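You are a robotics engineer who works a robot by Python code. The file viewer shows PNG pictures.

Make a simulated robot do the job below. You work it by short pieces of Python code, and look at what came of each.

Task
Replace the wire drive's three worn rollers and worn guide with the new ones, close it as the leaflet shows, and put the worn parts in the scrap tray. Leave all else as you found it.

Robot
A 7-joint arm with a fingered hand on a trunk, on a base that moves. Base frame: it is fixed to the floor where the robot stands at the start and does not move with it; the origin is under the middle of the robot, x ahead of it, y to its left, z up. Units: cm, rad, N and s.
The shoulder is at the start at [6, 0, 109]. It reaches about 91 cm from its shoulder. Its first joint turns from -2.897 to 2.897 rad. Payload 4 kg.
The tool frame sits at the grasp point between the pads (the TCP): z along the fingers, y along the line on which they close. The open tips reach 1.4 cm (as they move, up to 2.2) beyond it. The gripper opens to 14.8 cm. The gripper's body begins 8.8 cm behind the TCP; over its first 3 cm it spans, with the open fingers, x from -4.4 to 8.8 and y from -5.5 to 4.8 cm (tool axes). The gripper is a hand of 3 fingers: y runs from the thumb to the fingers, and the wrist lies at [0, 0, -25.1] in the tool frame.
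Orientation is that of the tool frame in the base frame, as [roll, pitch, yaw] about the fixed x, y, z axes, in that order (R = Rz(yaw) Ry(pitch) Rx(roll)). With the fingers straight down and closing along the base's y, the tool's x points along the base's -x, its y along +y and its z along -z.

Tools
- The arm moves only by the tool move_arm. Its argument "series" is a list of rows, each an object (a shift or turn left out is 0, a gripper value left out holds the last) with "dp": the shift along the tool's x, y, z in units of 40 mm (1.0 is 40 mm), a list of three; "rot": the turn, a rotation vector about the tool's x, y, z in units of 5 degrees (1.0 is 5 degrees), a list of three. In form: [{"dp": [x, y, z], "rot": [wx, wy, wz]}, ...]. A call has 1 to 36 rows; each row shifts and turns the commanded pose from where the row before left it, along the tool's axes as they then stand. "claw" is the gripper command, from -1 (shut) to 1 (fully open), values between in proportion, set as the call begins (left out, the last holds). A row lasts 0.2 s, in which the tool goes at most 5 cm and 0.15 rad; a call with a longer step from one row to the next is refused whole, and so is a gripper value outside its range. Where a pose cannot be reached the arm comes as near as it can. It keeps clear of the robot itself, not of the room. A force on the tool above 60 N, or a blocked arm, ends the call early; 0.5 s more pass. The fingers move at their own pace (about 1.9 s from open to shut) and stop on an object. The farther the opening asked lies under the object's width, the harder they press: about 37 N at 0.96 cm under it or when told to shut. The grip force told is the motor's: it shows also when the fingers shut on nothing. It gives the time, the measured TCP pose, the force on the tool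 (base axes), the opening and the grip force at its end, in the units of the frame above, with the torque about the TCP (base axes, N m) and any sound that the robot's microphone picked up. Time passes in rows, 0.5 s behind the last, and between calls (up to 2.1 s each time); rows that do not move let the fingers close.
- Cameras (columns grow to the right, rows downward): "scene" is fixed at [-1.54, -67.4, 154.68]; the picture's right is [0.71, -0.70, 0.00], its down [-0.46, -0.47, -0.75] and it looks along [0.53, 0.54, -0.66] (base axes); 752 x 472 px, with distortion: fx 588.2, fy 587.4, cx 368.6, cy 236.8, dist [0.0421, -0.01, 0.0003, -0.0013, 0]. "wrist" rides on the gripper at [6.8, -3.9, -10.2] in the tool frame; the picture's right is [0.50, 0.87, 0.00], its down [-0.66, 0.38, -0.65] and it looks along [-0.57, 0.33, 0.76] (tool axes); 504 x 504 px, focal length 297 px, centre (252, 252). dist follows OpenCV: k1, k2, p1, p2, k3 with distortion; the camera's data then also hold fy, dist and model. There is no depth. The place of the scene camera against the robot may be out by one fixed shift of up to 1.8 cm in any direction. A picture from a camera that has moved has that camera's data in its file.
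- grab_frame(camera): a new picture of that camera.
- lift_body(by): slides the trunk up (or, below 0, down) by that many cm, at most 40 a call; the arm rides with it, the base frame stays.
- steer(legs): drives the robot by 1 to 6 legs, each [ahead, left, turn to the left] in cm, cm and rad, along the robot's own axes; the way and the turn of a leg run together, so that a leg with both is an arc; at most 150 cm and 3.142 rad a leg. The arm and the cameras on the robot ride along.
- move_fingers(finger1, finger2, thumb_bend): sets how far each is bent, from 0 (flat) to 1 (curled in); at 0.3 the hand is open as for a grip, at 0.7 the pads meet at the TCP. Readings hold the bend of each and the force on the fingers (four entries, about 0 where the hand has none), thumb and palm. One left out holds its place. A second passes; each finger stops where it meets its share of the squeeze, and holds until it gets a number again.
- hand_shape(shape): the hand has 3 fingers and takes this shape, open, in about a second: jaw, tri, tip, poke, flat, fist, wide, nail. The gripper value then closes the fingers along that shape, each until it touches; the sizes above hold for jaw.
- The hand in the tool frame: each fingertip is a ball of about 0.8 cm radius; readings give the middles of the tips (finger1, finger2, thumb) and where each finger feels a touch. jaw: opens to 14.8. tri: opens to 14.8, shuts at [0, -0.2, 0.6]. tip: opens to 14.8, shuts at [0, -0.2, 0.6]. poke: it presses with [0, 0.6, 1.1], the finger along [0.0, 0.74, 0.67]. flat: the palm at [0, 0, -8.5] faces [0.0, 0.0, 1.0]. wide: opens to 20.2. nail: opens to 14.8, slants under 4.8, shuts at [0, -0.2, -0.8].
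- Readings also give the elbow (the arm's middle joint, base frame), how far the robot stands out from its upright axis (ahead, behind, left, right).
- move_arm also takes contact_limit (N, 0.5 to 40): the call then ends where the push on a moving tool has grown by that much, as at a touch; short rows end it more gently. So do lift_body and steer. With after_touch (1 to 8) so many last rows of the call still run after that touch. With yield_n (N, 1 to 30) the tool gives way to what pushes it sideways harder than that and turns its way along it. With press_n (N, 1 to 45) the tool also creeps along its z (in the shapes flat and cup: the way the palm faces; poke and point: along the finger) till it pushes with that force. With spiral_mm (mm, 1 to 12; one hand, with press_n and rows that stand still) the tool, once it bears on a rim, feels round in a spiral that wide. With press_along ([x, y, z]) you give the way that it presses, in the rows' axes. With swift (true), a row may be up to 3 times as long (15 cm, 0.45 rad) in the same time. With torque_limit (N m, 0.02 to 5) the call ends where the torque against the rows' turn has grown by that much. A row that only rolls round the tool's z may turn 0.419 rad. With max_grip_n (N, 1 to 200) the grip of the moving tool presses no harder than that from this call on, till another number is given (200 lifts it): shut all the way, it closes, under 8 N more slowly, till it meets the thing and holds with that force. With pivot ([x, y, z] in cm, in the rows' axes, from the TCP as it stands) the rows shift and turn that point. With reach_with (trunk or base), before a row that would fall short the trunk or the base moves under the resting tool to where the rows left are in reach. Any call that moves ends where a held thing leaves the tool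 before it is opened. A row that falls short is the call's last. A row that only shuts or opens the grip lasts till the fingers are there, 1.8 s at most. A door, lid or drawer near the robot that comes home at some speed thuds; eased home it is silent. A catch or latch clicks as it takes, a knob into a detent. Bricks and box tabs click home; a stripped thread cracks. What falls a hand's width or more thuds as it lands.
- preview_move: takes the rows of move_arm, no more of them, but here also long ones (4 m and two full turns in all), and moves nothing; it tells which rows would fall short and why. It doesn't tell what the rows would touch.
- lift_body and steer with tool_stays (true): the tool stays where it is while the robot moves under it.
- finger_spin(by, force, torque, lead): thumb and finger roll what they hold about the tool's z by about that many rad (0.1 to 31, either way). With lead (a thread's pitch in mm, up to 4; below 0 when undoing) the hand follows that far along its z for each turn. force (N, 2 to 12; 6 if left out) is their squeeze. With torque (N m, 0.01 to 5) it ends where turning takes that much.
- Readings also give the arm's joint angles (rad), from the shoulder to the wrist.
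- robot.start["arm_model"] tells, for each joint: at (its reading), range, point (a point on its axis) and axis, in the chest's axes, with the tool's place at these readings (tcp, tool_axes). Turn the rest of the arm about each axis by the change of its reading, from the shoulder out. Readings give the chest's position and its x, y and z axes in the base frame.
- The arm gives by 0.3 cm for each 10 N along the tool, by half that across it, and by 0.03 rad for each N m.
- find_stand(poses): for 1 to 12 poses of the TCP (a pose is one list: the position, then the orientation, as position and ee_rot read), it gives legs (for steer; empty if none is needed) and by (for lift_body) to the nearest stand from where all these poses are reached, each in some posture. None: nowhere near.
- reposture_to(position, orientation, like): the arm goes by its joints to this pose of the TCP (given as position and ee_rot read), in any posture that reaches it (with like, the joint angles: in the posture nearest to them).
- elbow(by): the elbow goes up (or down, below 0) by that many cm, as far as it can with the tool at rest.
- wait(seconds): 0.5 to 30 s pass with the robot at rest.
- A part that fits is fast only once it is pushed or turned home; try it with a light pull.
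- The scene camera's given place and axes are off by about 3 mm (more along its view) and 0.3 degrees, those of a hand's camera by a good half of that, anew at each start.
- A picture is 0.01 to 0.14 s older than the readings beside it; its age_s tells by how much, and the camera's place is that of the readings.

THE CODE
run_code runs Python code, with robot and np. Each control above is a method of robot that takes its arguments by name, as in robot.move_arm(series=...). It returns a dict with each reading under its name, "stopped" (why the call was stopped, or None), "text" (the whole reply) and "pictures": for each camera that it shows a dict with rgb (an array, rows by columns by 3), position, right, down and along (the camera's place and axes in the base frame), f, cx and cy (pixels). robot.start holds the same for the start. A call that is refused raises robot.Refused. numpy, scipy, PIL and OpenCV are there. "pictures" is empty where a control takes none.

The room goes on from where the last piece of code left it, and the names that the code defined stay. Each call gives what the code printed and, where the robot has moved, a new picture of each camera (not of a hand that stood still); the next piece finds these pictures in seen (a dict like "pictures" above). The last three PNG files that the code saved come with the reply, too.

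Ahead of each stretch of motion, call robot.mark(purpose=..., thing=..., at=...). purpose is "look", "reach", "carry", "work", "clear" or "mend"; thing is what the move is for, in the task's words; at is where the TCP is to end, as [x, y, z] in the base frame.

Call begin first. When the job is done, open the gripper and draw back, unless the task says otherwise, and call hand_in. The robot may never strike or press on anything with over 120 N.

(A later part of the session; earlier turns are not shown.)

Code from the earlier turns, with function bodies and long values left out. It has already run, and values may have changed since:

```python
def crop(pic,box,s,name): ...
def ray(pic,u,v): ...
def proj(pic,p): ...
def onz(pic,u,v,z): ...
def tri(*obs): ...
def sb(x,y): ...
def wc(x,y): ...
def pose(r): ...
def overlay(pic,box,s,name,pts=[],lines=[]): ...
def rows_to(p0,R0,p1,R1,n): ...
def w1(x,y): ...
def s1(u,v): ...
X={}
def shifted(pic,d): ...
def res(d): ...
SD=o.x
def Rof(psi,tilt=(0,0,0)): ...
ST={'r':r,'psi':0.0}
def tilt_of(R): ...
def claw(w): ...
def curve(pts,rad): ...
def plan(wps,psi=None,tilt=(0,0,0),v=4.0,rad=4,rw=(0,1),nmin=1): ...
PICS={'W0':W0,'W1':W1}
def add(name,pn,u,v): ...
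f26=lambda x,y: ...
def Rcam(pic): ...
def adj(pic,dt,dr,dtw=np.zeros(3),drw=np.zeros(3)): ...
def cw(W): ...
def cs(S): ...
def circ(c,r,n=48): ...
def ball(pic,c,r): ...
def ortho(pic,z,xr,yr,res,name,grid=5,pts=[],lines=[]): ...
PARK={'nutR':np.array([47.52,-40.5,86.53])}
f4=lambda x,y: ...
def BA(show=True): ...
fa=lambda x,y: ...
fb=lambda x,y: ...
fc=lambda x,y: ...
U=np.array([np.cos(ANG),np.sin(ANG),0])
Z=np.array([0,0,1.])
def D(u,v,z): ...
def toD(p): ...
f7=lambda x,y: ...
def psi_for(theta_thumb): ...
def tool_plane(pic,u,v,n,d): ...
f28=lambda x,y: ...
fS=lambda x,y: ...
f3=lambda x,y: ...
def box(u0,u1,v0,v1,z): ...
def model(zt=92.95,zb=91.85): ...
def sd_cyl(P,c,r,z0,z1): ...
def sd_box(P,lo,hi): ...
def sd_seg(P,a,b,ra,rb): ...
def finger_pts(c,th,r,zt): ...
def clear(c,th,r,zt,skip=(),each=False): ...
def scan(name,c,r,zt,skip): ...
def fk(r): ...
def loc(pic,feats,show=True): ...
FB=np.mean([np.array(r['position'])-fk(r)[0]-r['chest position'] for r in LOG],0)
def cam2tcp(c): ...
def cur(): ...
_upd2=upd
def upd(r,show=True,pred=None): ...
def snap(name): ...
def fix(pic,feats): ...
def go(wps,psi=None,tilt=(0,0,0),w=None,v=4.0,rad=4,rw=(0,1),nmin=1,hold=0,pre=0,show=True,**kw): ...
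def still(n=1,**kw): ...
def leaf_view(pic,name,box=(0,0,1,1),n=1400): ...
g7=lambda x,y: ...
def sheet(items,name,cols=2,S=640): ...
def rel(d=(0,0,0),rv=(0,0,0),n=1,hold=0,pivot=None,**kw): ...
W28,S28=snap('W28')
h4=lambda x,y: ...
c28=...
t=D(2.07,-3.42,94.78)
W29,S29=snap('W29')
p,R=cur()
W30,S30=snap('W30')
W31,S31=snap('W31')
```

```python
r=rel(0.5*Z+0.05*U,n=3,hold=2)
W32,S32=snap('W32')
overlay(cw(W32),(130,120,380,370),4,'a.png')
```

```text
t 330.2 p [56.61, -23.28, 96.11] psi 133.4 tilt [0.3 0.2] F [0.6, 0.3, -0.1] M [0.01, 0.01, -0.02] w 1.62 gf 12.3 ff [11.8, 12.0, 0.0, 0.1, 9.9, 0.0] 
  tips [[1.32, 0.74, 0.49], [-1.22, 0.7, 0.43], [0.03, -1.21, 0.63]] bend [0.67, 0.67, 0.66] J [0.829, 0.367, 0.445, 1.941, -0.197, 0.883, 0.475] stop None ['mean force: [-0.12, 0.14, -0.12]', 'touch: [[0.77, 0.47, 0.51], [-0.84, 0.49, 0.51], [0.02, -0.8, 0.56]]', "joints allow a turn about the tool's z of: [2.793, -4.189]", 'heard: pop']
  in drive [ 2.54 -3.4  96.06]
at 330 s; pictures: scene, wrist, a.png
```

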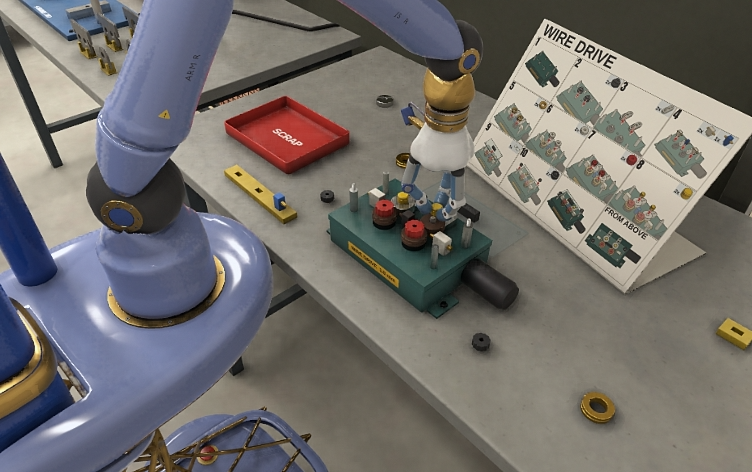

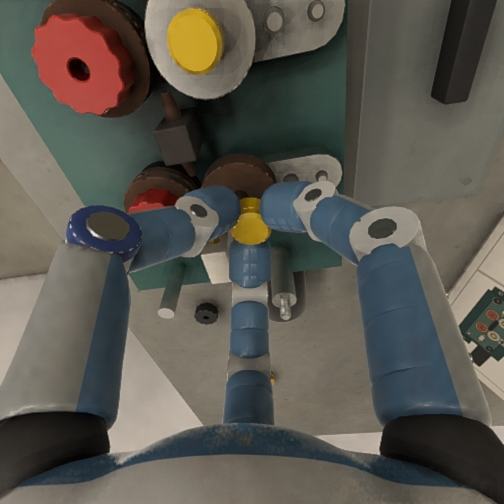

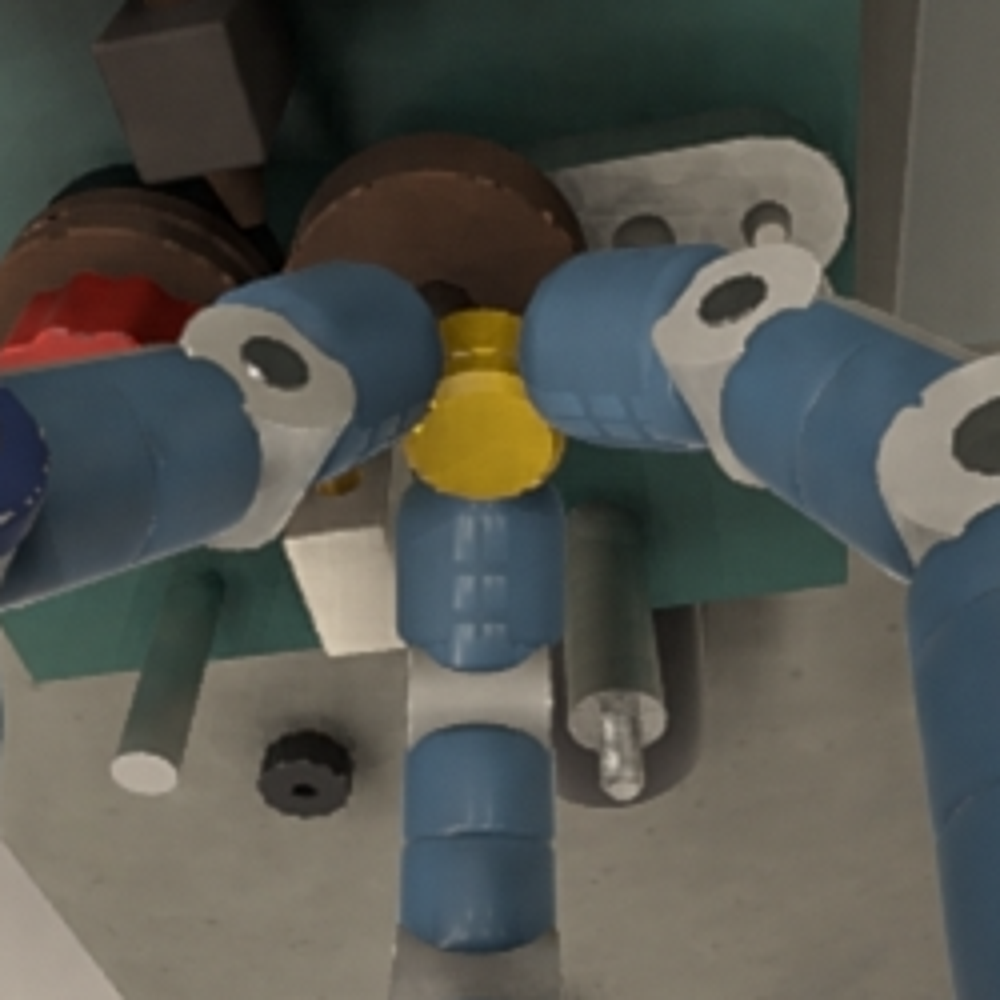

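```python
def set_down(xy,zc,psi,zt=101,limit=2.5,rw=(0.1,0.9),rad=5,name=None):
    p,R=cur()
    go([[p[0],p[1],zt],[xy[0],xy[1],zt],[xy[0],xy[1],zc+0.9]],psi=psi,rad=rad,rw=rw)
    p,R=cur();r=go([p[0],p[1],zc-0.5],v=0.3,contact_limit=limit)
    if name: PARK[name]=cur()[0]
    return r
robot.mark(purpose='carry',thing='yellow cap to the table',at=[51.5,-47.5,86.55])
set_down([51.5,-47.5],86.55,150,zt=100.5,name='cap')
W33,S33=snap('W33')
overlay(cw(W33),(130,120,380,370),4,'a.png')
overlay(cs(S33),(360,180,470,270),12,'b.png')
```

```text
t 333.2 p [51.53, -47.55, 87.33] psi 149.8 tilt [-0.1 -0.2] F [-1.0, -0.1, 0.0] M [-0.01, 0.01, -0.01] w 1.53 gf 12.9 ff [11.6, 12.3, 0.0, 0.0, 9.8, 0.0] 
  tips [[1.32, 0.74, 0.49], [-1.18, 0.77, 0.51], [0.03, -1.21, 0.63]] bend [0.67, 0.67, 0.66] J [1.098, 0.782, 0.255, 1.506, -0.23, 0.88, 0.278] stop None ['touch: [[0.81, 0.48, 0.45], [-0.7, 0.47, 0.55], [0.0, -0.79, 0.49]]', "joints allow a turn about the tool's z of: [3.491, -3.84]"]
  in drive [ -1.3  -27.9   87.38]
t 335.2 p [51.47, -47.72, 86.35] psi 149.8 tilt [-0.1 -0.2] F [0.6, 0.4, 1.1] M [-0.01, 0.02, 0.03] w 1.54 gf 15.6 ff [14.3, 14.9, 0.0, 0.1, 12.3, 0.0] 
  tips [[1.17, 0.67, 0.63], [-1.21, 0.68, 0.57], [0.03, -1.21, 0.63]] bend [0.67, 0.67, 0.66] J [1.093, 0.799, 0.25, 1.506, -0.234, 0.86, 0.279] stop stopped in row 7: the force on the tool changed by as much as was asked; the commanded pose now lies on the row's line, as far along as the tool got ['touch: [[0.72, 0.49, 0.54], [-0.79, 0.51, 0.45], [0.03, -0.8, 0.49]]', "joints allow a turn about the tool's z of: [3.491, -3.84]", "stopped in row 7: the force on the tool changed by as much as was asked; the commanded pose now lies on the row's line, as far along as the tool got"]
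  in drive [ -1.27 -28.05  86.37]
at 335 s; pictures: scene, wrist, a.png, b.png
```

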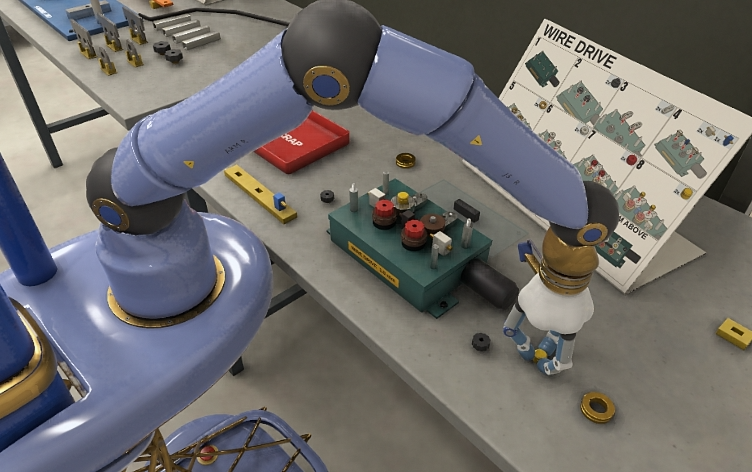

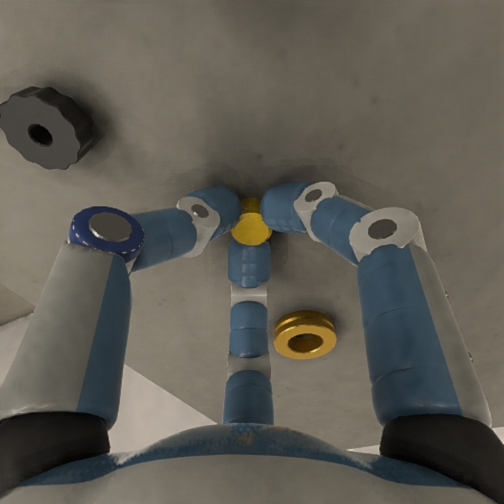

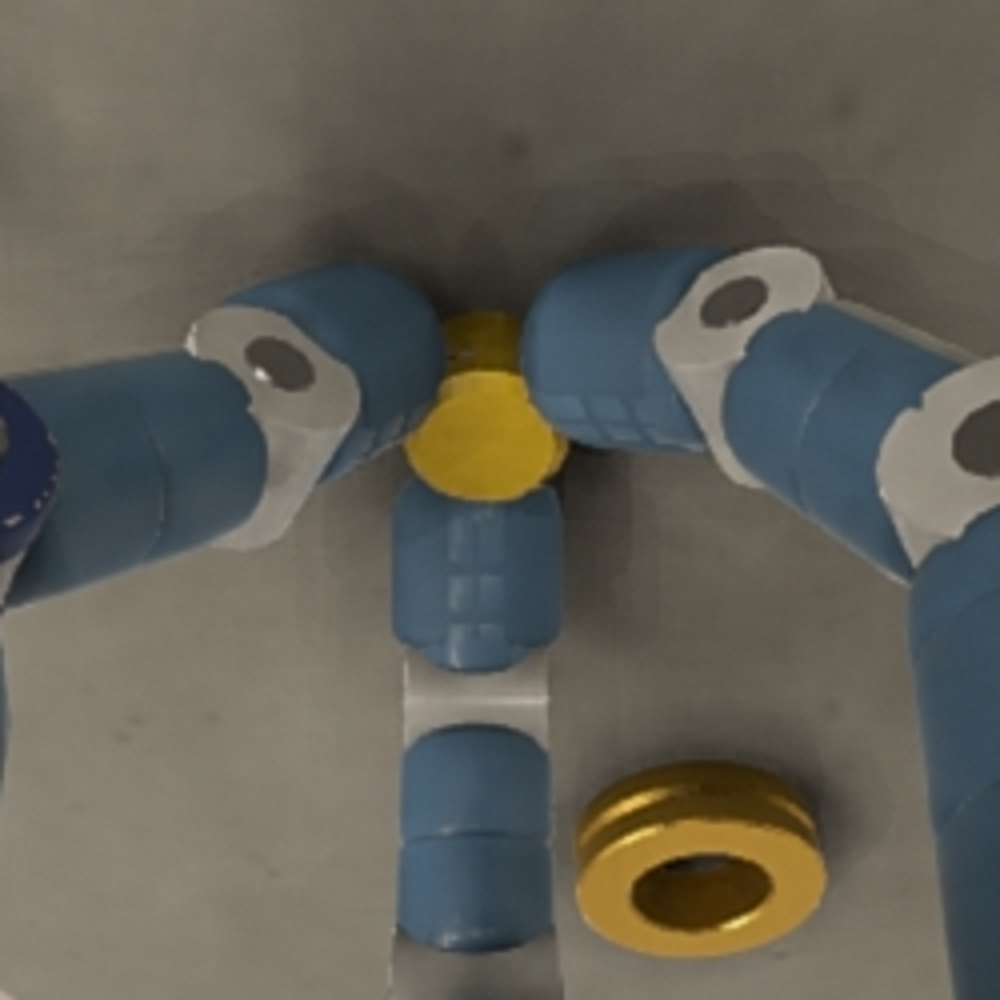

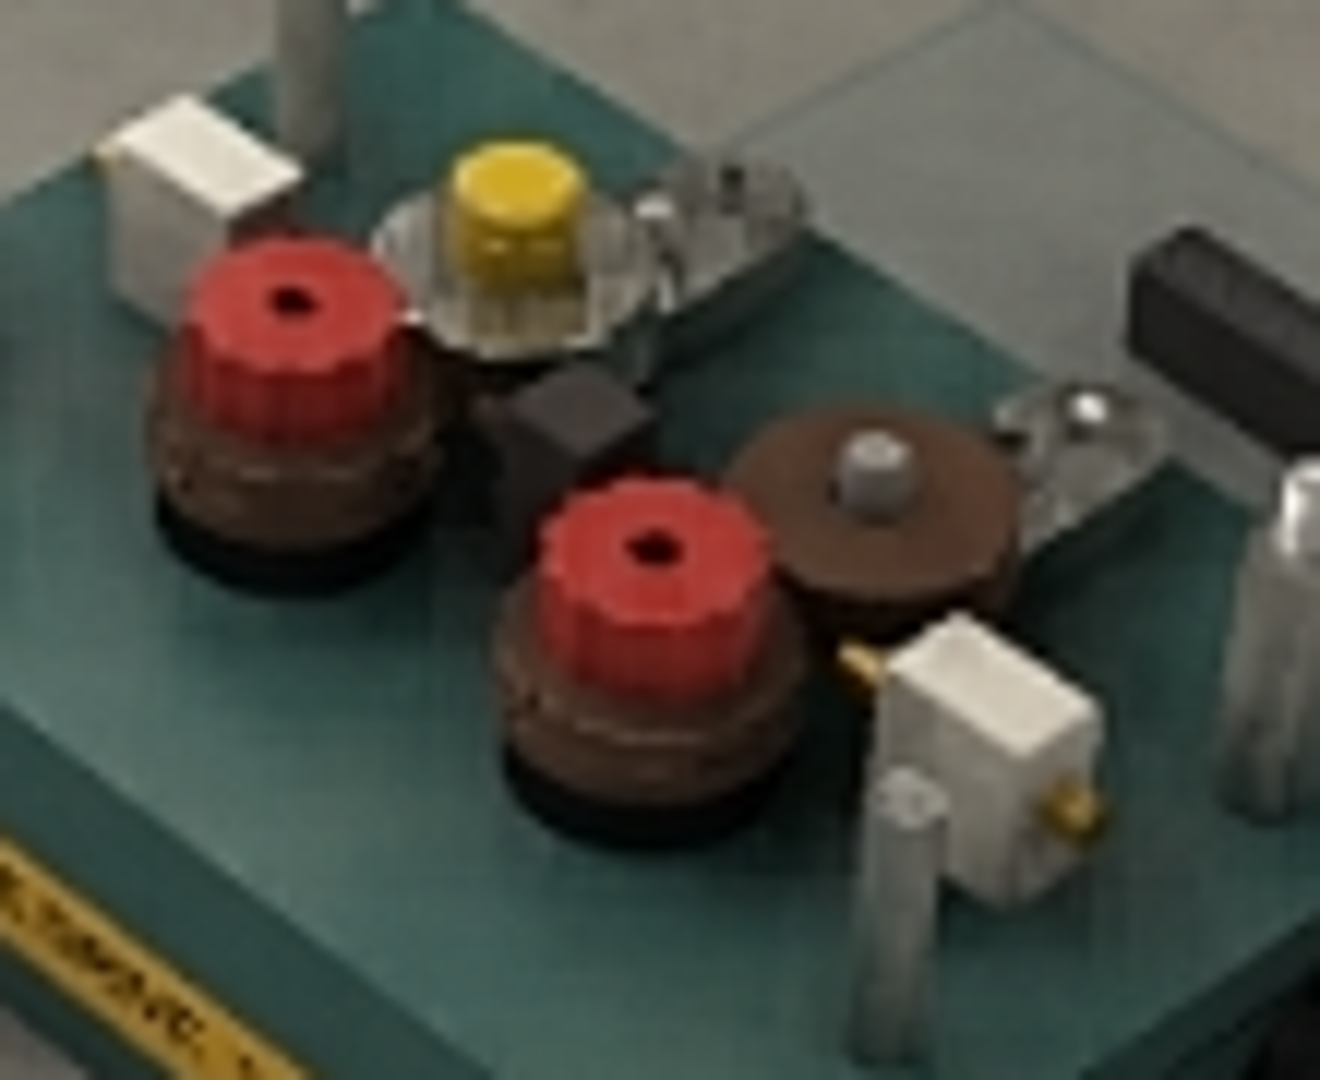

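```python
def hover(t,psi,w=None,zt=101,pre=3,rw=(0.15,0.92),rad=5,**kw):
    p,R=cur()
    return go([[p[0],p[1],zt],[t[0],t[1],zt],t],psi=psi,w=w,pre=pre,rad=rad,rw=rw,**kw)
KR=D(-2.06,-3.41,0);KL=D(-2.06,3.41,0)
robot.mark(purpose='reach',thing='right red knob',at=(KR+94.9*Z).tolist())
hover(KR+97.3*Z,psi_for(90),w=4.0,zt=101)
W34,S34=snap('W34')
overlay(cw(W34),(100,60,400,360),4,'a.png',[cur()[0]*[1,1,0]+94.5*Z],model(93.12))
```

```text
t 339.7 p [51.89, -22.9, 97.43] psi 183.2 tilt [0.2 0.3] F [-0.4, 0.5, -0.6] M [0.0, -0.01, -0.01] w 4.16 gf 0.1 ff [0.0, 0.0, 0.0, 0.0, 0.1, 0.1] 
  tips [[2.33, 1.34, 0.57], [-2.43, 1.38, 0.46], [0.01, -2.87, 0.59]] bend [0.59, 0.59, 0.59] J [0.761, 0.213, 0.288, 2.087, -0.08, 0.857, 1.197] stop None ["joints allow a turn about the tool's z of: [1.92, -5.236]"]
  in drive [-2.17 -3.32 97.38]
at 340 s; pictures: scene, wrist, a.png
```

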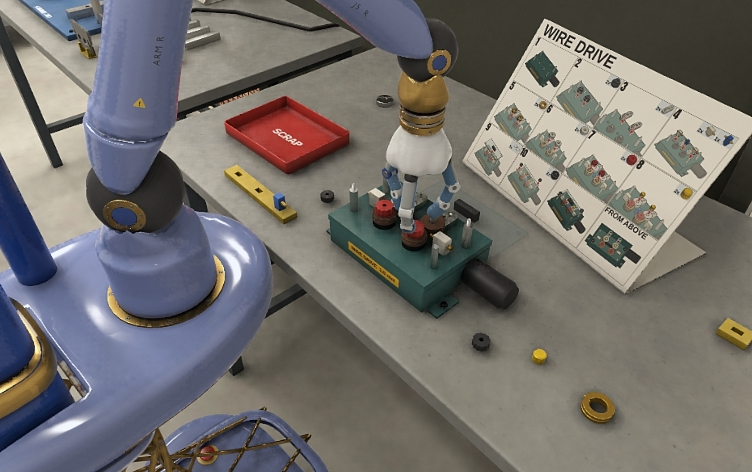

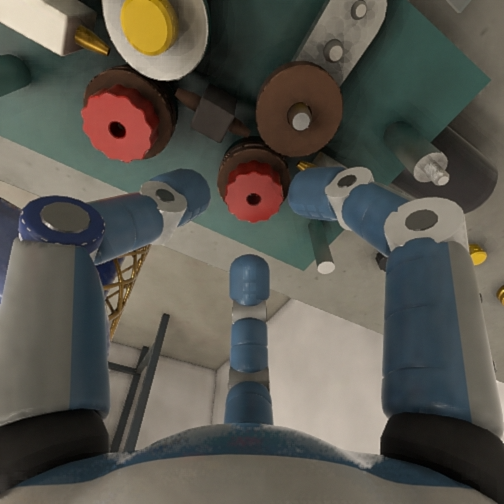

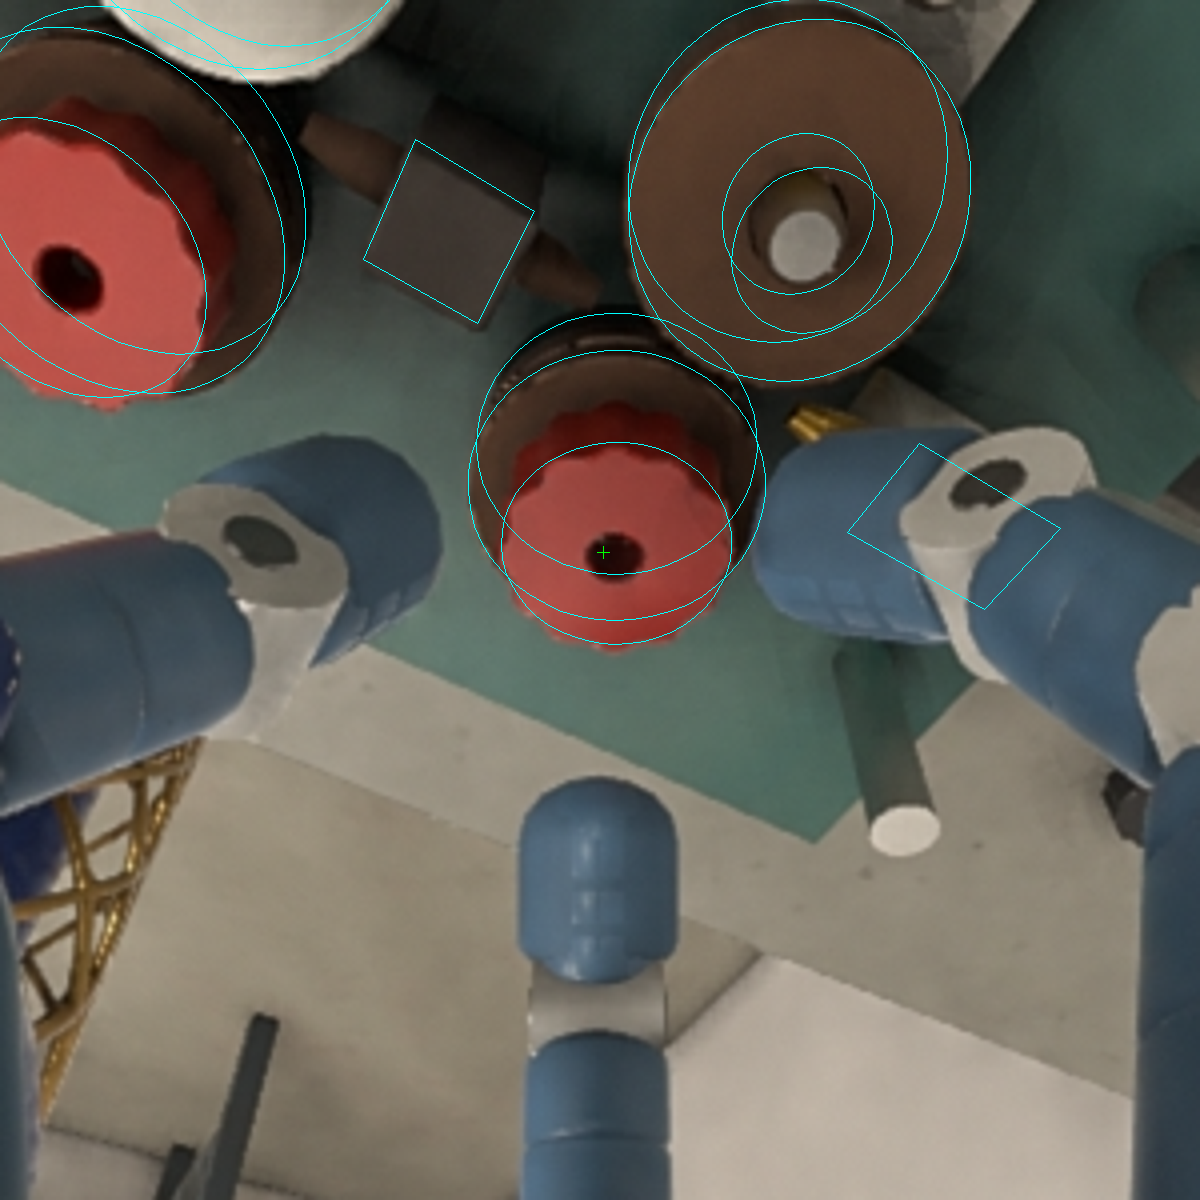

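```python
X['kR']=D(-2.06,-3.41,94.5);X['kL']=D(-2.06,3.41,94.52)
G={'gNL':D(-.72,.72,93.6),'gFL':D(.72,.72,93.6),'gFR':D(.72,-.72,93.6),'gNR':D(-.72,-.72,93.6),'postR':D(3.58,-9.18,95.08),'postL':D(-3.62,9.18,95.08),'capL':D(2.06,3.41,94.4)}
c34=fix(W34,[(X['kR'],h4(614,558)),(X['kL'],h4(69,280)),(G['gFL'],h4(414,141)),(G['gFR'],h4(537,213)),(G['gNR'],h4(481,328)),(G['gNL'],h4(361,261)),(X['postNR'],h4(905,830)),(X['cNR'],h4(817,843)),(X['cFR'],(489.5,78.5))])
print('knob',toD(onz(c34,*h4(614,558),94.5)),'axle',toD(tri((c34,*h4(805,246)),(cs(S33),360+875/12-.5,180+452/12-.5))[0]))
t=KR+94.88*Z
r=go([t+1.5*Z,t],psi=psi_for(90),v=1.0,rad=0.6,contact_limit=3)
W35,S35=snap('W35')
overlay(cw(W35),(130,120,380,370),4,'a.png',[cur()[0]*[1,1,0]+94.5*Z])
if r['stopped'] is None:
    robot.mark(purpose='work',thing='undo right red knob',at=(t+0.6*Z).tolist())
    upd(robot.finger_spin(by=-31,lead=-1.0,force=6))
W36,S36=snap('W36')
overlay(cw(W36),(130,120,380,370),4,'b.png',[cur()[0]*[1,1,0]+94.5*Z])
crop(S36,(375,185,455,265),12,'c.png')
```

```text
loc [ 0.02  0.02 -0.05] [-0.   -0.14 -0.06] res [ 0.7 -1.  -0.4 -1.5  0.3  0.8 -0.6  0.8 -0.9  0.   0.7  0.9  0.  -0.5
 -1.  -0.1  0.6 -0. ]
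tcp in drive [-2.18 -3.19 97.4 ] was [-2.17 -3.29 97.4 ]
knob [-2.12792932 -3.40604689 94.5       ] axle [ 2.01816178 -3.42370707 93.85      ]
t 341.4 p [52.17, -23.19, 94.92] psi 183.3 tilt [-0.1  0.1] F [-0.2, 0.1, 0.1] M [-0.02, -0.03, 0.02] w 4.16 gf 0.0 ff [0.0, 0.1, 0.1, 0.0, 0.1, 0.0] 
  tips [[2.33, 1.34, 0.57], [-2.43, 1.38, 0.46], [0.01, -2.87, 0.59]] bend [0.59, 0.59, 0.59] J [0.75, 0.267, 0.272, 2.108, -0.101, 0.777, 1.215] stop None ["joints allow a turn about the tool's z of: [1.92, -5.061]"]
  in drive [-1.99 -3.52 94.91]
t 405.9 p [52.08, -23.08, 95.18] psi -86.6 tilt [ 0.2 -0. ] F [0.3, 0.4, 0.5] M [-0.04, 0.01, 0.01] w 3.61 gf 0.1 ff [0.1, 0.0, 0.0, 0.0, 0.0, 0.1] 
  tips [[2.16, 1.34, 0.6], [-2.28, 1.33, 0.49], [0.03, -2.57, 0.62]] bend [0.6, 0.6, 0.6] J [1.504, 0.545, 1.223, 2.11, -0.644, 0.939, -3.0] stop None ['mean force: [-0.02, -0.15, -0.15]', 'fingers rolled: -17.279', 'strokes: 6']
at 406 s; pictures: scene, wrist, a.png, b.png, c.png
```

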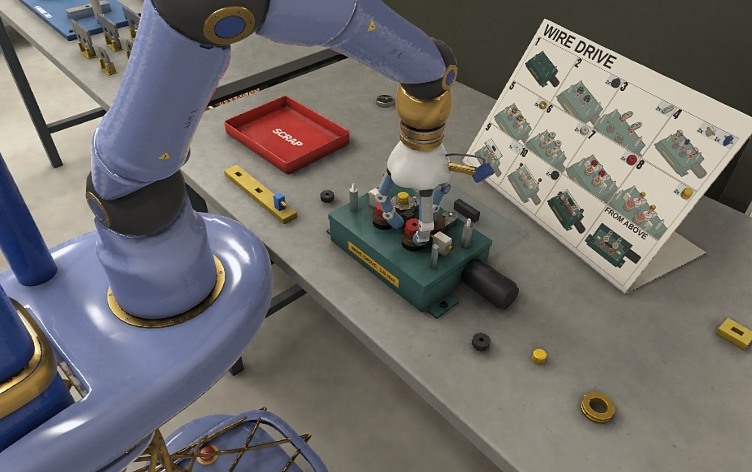

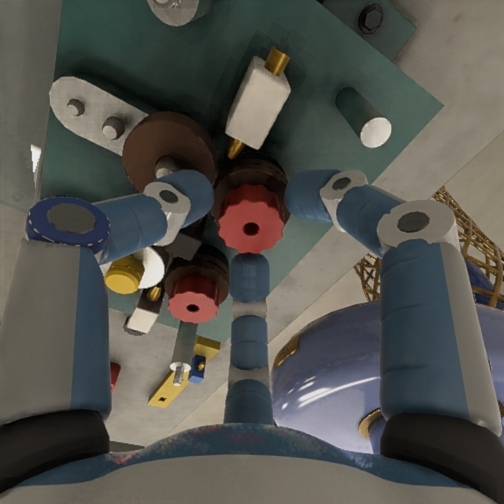

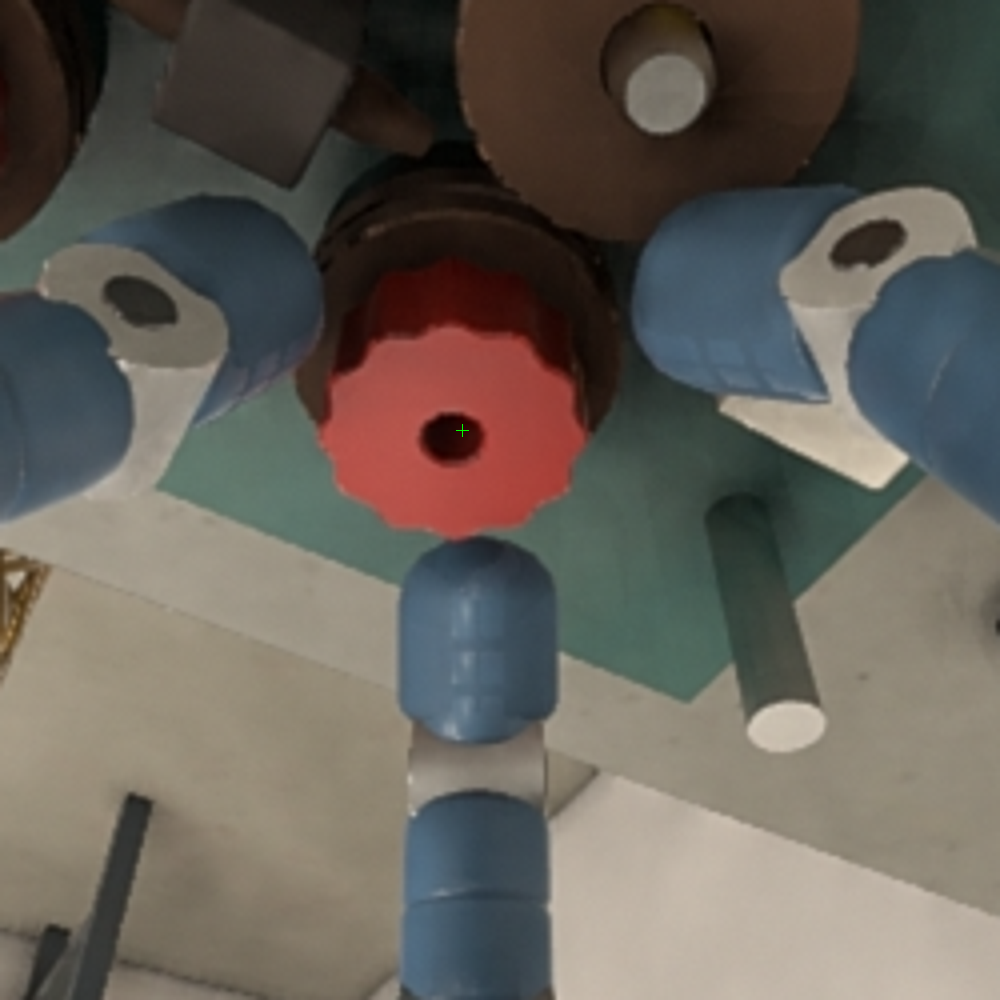

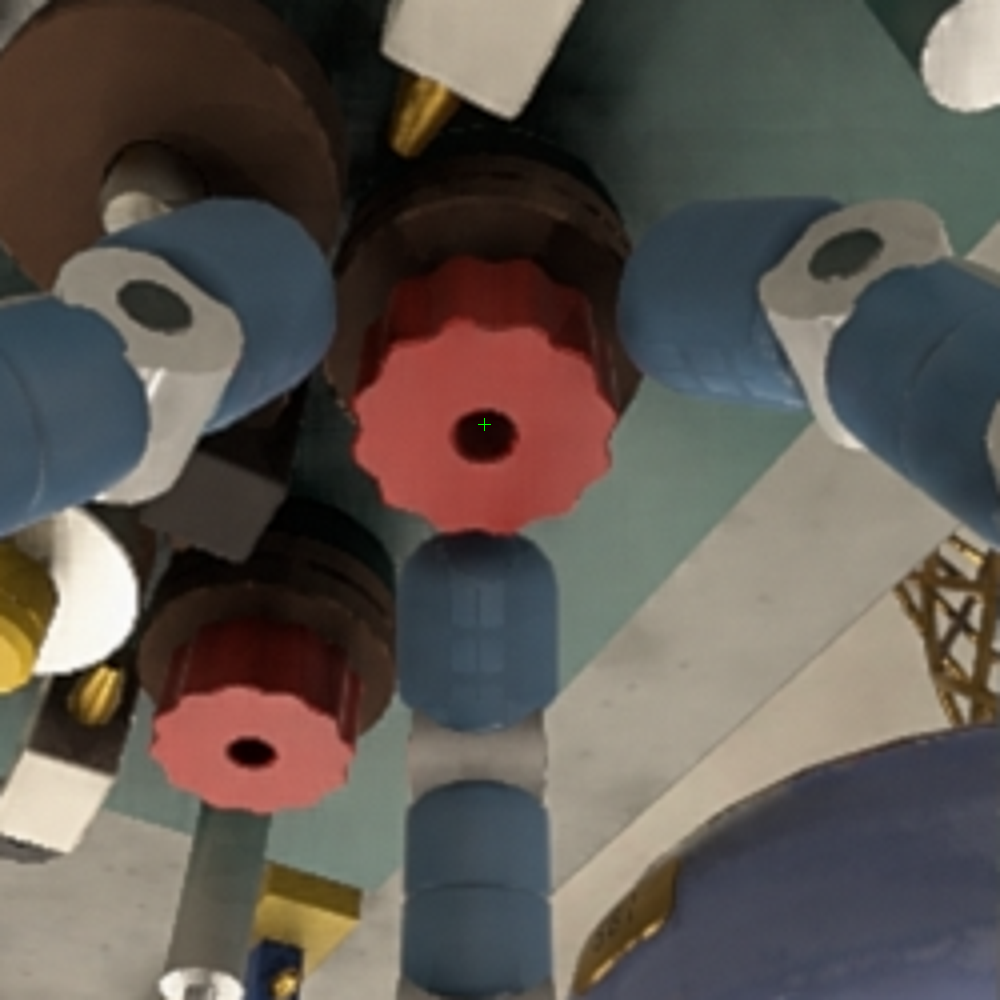

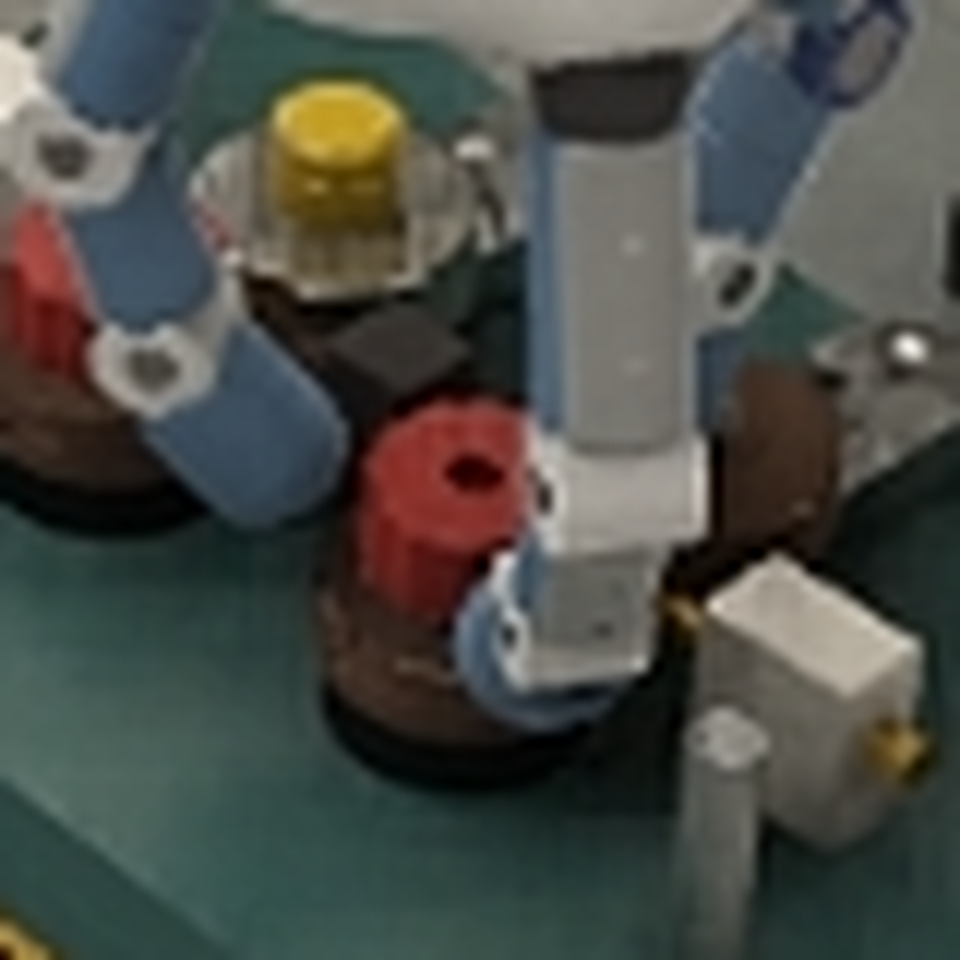

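```python
upd(robot.finger_spin(by=-18,lead=-1.0,force=6))
W37,S37=snap('W37')
overlay(cw(W37),(130,120,380,370),4,'b.png',[cur()[0]*[1,1,0]+94.5*Z])
```

```text
t 448.3 p [52.16, -23.06, 95.96] psi -86.7 tilt [ 0.2 -0.3] F [0.2, -0.3, 0.4] M [0.0, 0.01, 0.0] w 2.36 gf 4.5 ff [4.5, 4.2, 0.0, 0.1, 4.5, 0.0] 
  tips [[1.72, 1.09, 0.67], [-1.67, 0.97, 0.56], [0.03, -1.9, 0.61]] bend [0.63, 0.64, 0.63] J [1.564, 0.595, 1.318, 2.105, -0.7, 0.993, -2.95] stop it has come off its thread and is still held ['touch: [[1.38, 0.72, 0.57], [-1.17, 0.79, 0.66], [-0.01, -1.4, 0.55]]', 'fingers rolled: -9.425', 'strokes: 4', 'stopped: it has come off its thread and is still held']
at 448 s; pictures: scene, wrist, b.png
```

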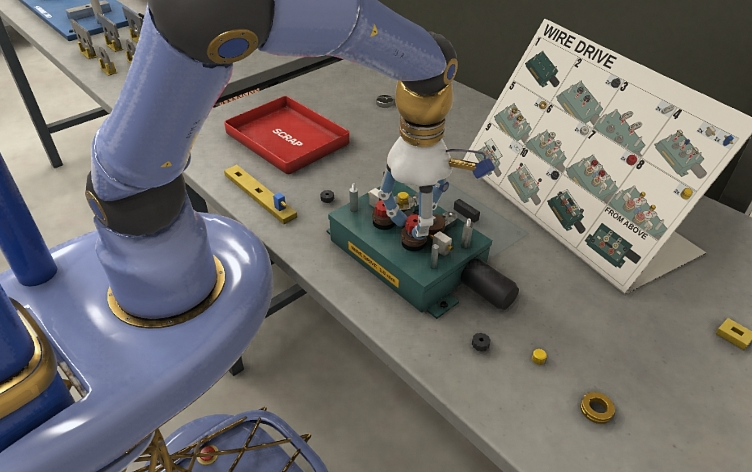

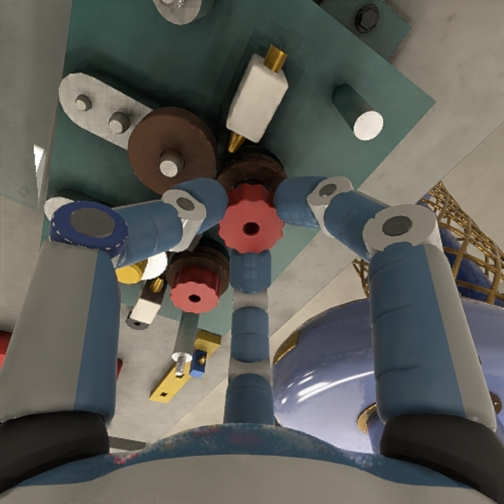

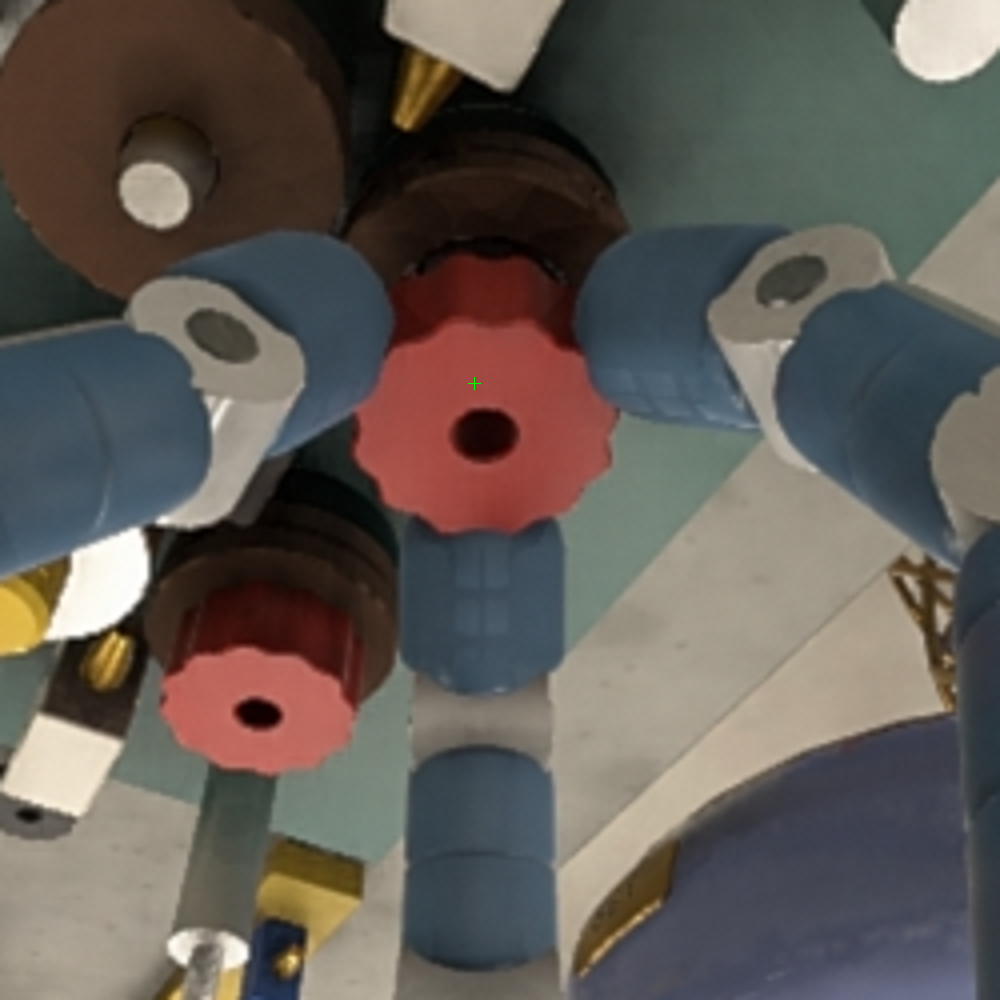

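```python
ST['c']=ST['p'].copy();ST['P']=0.08**2;ST['prior']=None
def kal(var):
    if ST['prior'] is None: ST['c']=ST['p'].copy();ST['P']=0.075**2+var;return
    c,P_=ST['prior'];Rv=0.075**2+var;K=P_/(P_+Rv)
    if np.linalg.norm(ST['p']-c)>0.45: K=1
    ST['c']=c+K*(ST['p']-c);ST['P']=(1-K)*P_ if K<1 else Rv
def cur(): return ST['c'].copy(),ST['R'].copy()
def upd(r,show=True,pred=None,L=0):
    _upd2(r,show);p,R=pose(r);pf=fk(r)[0]+r['chest position']+FB
    ST['p']=np.mean([p,p,pf],0);ST['R']=R;ST['n']=3
    F=np.array(r['force']);ST['F']=F
    ok=pred is not None and r['stopped'] is None
    ST['prior']=(np.array(pred,float),ST['P']+(0.004*L)**2+0.015**2) if ok else None
    if ok and np.linalg.norm(F)>2.5: ST['c']=ST['prior'][0];ST['P']=ST['prior'][1];ST['lock']=True
    else: ST['lock']=False;kal(0.05**2)
    return r
def snap(name):
    W=robot.grab_frame(camera='wrist')['pictures']['wrist'];pc,Rc=cam2tcp(cw(W))
    if ST['n']<5:
        ST['p']=(ST['p']*3+2*pc)/5;ST['n']=5
        if not ST['lock']: kal(0.04**2)
    W['tcp']=(ST['p'].copy(),ST['R'].copy());PICS[name]=W
    S=shifted(robot.grab_frame(camera='scene')['pictures']['scene'],SD);PICS['S'+name]=S
    return W,S
def fix(pic,feats):
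    c,d=loc(pic,feats);p,R=cam2tcp(c);old=ST['p'];ST['p']=p;ST['n']=9
    if not ST['lock']: kal(0.025**2)
    print('tcp in drive',toD(p).round(2),'was',toD(old).round(2),'aim',toD(ST['c']).round(2));return c
def go(wps,psi=None,tilt=(0,0,0),w=None,v=4.0,rad=4,rw=(0,1),nmin=1,hold=0,pre=0,show=True,**kw):
    if np.ndim(wps[0])==0: wps=[wps]
    rows,psi=plan(wps,psi,tilt,v,rad,rw,nmin);rows=[{'dp':[0,0,0]}]*pre+rows+[{'dp':[0,0,0]}]*hold
    if w is not None: kw['claw']=claw(w)
    assert len(rows)<=36,len(rows)
    L=np.linalg.norm(np.array(wps[-1])-ST['c'])
    r=upd(robot.move_arm(series=rows,**kw),show,wps[-1],L);print('  in drive',toD(ST['p']).round(2));return r
def still(n=1,**kw): return upd(robot.move_arm(series=[{'dp':[0,0,0]}]*n,**kw),True,None if 'press_n' in kw else ST['c'])
robot.mark(purpose='carry',thing='right red knob to the table',at=[43.5,-47,86.6])
ST['lock']=False
p,R=cur()
go([[p[0],p[1],100.5],[43.5,-47,100],[43.5,-47,87.6]],psi=70,rad=4.5,rw=(0.08,0.95),max_grip_n=12)
p,R=cur();go([p[0],p[1],86.0],v=0.3,contact_limit=2.5);PARK['knobR']=cur()[0]
W38,S38=snap('W38')
overlay(cs(S38),(360,180,470,270),12,'b.png')
```

```text
t 453.4 p [43.54, -46.97, 87.65] psi 69.8 tilt [-0.1 -0.3] F [0.3, -0.5, 0.3] M [0.0, -0.01, -0.02] w 2.25 gf 8.3 ff [8.9, 8.8, 0.1, 0.0, 8.7, 0.0] 
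  tips [[1.72, 1.09, 0.67], [-1.63, 0.99, 0.51], [0.03, -1.9, 0.61]] bend [0.64, 0.64, 0.64] J [1.503, 0.74, 0.62, 1.731, -0.55, 0.846, -0.988] stop None ['touch: [[1.14, 0.87, 0.55], [-1.17, 0.84, 0.6], [0.01, -1.31, 0.65]]', "joints allow a turn about the tool's z of: [5.236, -2.443]"]
  in drive [ -9.29 -27.79  87.64]
t 455.2 p [43.5, -46.85, 86.63] psi 69.7 tilt [0.3 0.2] F [-0.1, 0.2, 1.7] M [-0.01, -0.03, 0.01] w 2.25 gf 10.4 ff [9.8, 10.2, 0.0, 0.0, 10.2, 0.0] 
  tips [[1.72, 1.09, 0.67], [-1.63, 0.99, 0.51], [-0.03, -1.82, 0.67]] bend [0.64, 0.64, 0.64] J [1.492, 0.761, 0.606, 1.73, -0.559, 0.838, -0.983] stop stopped in row 7: the force on the tool changed by as much as was asked; the commanded pose now lies on the row's line, as far along as the tool got ['touch: [[1.23, 0.79, 0.65], [-1.15, 0.85, 0.61], [0.03, -1.24, 0.62]]', "joints allow a turn about the tool's z of: [5.236, -2.443]", "stopped in row 7: the force on the tool changed by as much as was asked; the commanded pose now lies on the row's line, as far along as the tool got"]
  in drive [ -9.37 -27.66  86.59]
at 455 s; pictures: scene, wrist, b.png
```

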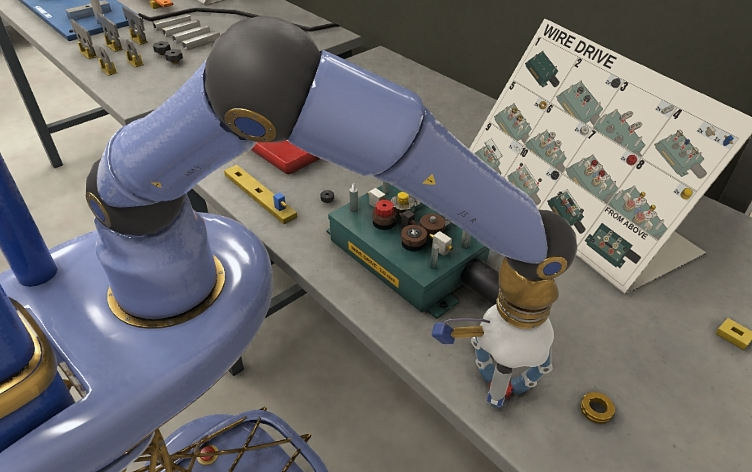

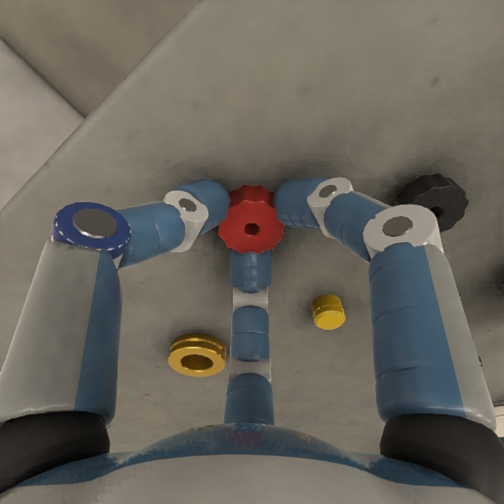

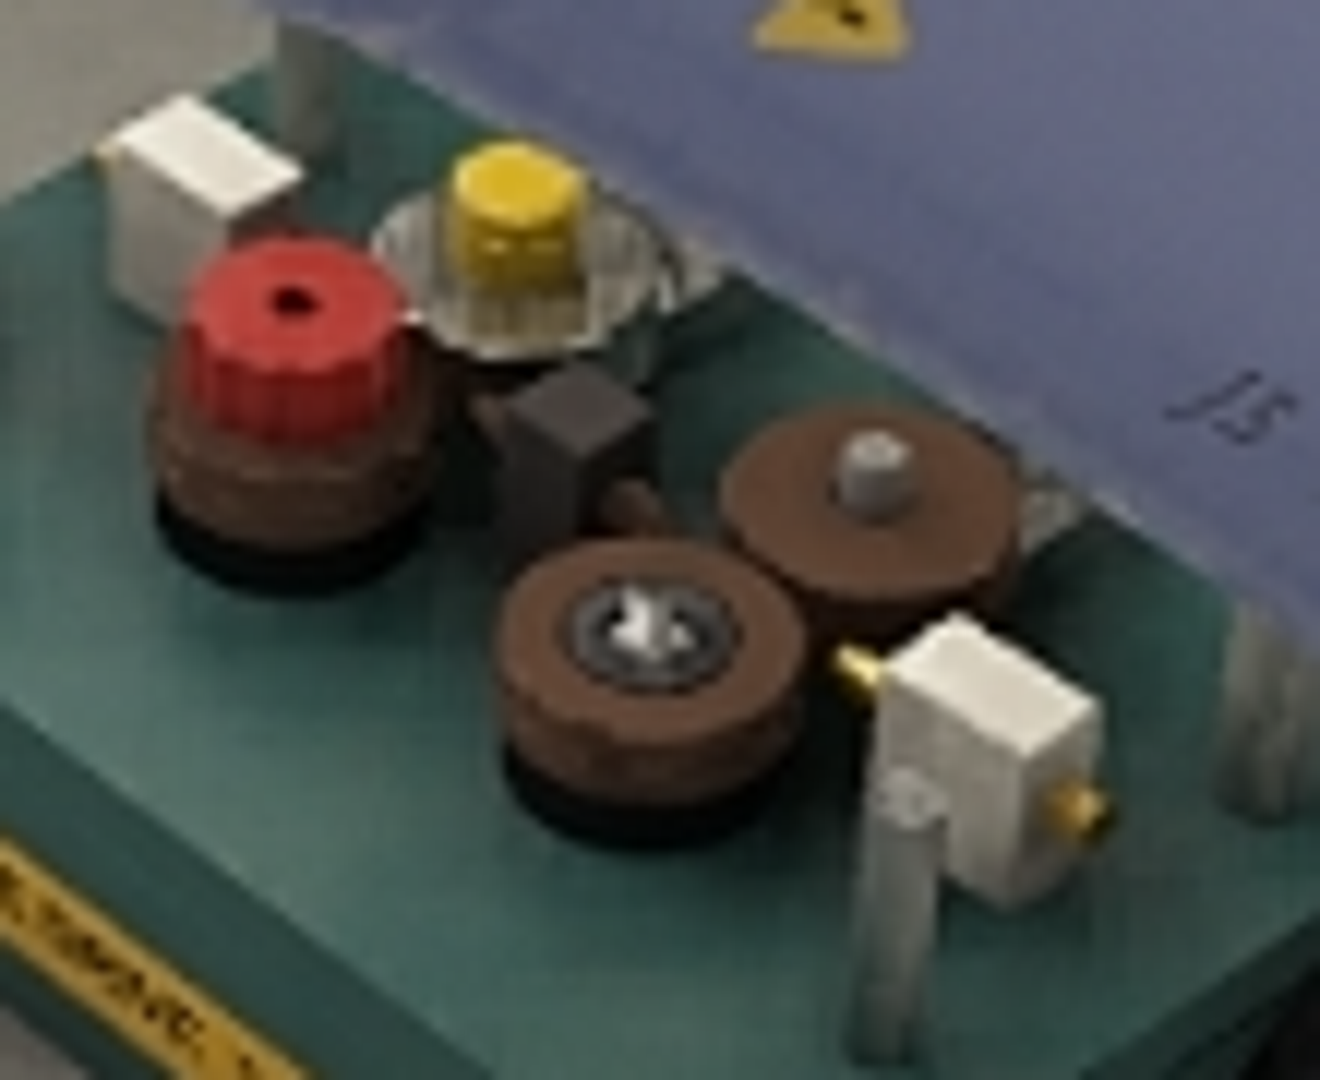

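```python
robot.mark(purpose='reach',thing='left red knob',at=(KL+94.9*Z).tolist())
hover(KL+97.0*Z,psi_for(30),w=3.8,zt=101,rw=(0.08,0.95))
W39,S39=snap('W39')
overlay(cw(W39),(100,60,400,360),4,'a.png',[cur()[0]*[1,1,0]+94.5*Z],model(93.12))
```

```text
t 462.3 p [52.49, -16.26, 96.86] psi 243.0 tilt [-0.2  0.5] F [-0.3, -0.5, -0.1] M [-0.03, -0.01, 0.01] w 3.77 gf 0.1 ff [0.1, 0.0, 0.1, 0.1, 0.1, 0.0] 
  tips [[2.24, 1.42, 0.61], [-2.38, 1.43, 0.64], [0.0, -2.65, 0.58]] bend [0.6, 0.6, 0.6] J [0.798, 0.182, 0.515, 2.168, -0.127, 0.827, 2.47] stop None ["joints allow a turn about the tool's z of: [0.524, -6.283]"]
  in drive [-2.02  3.38 96.82]
at 462 s; pictures: scene, wrist, a.png
```

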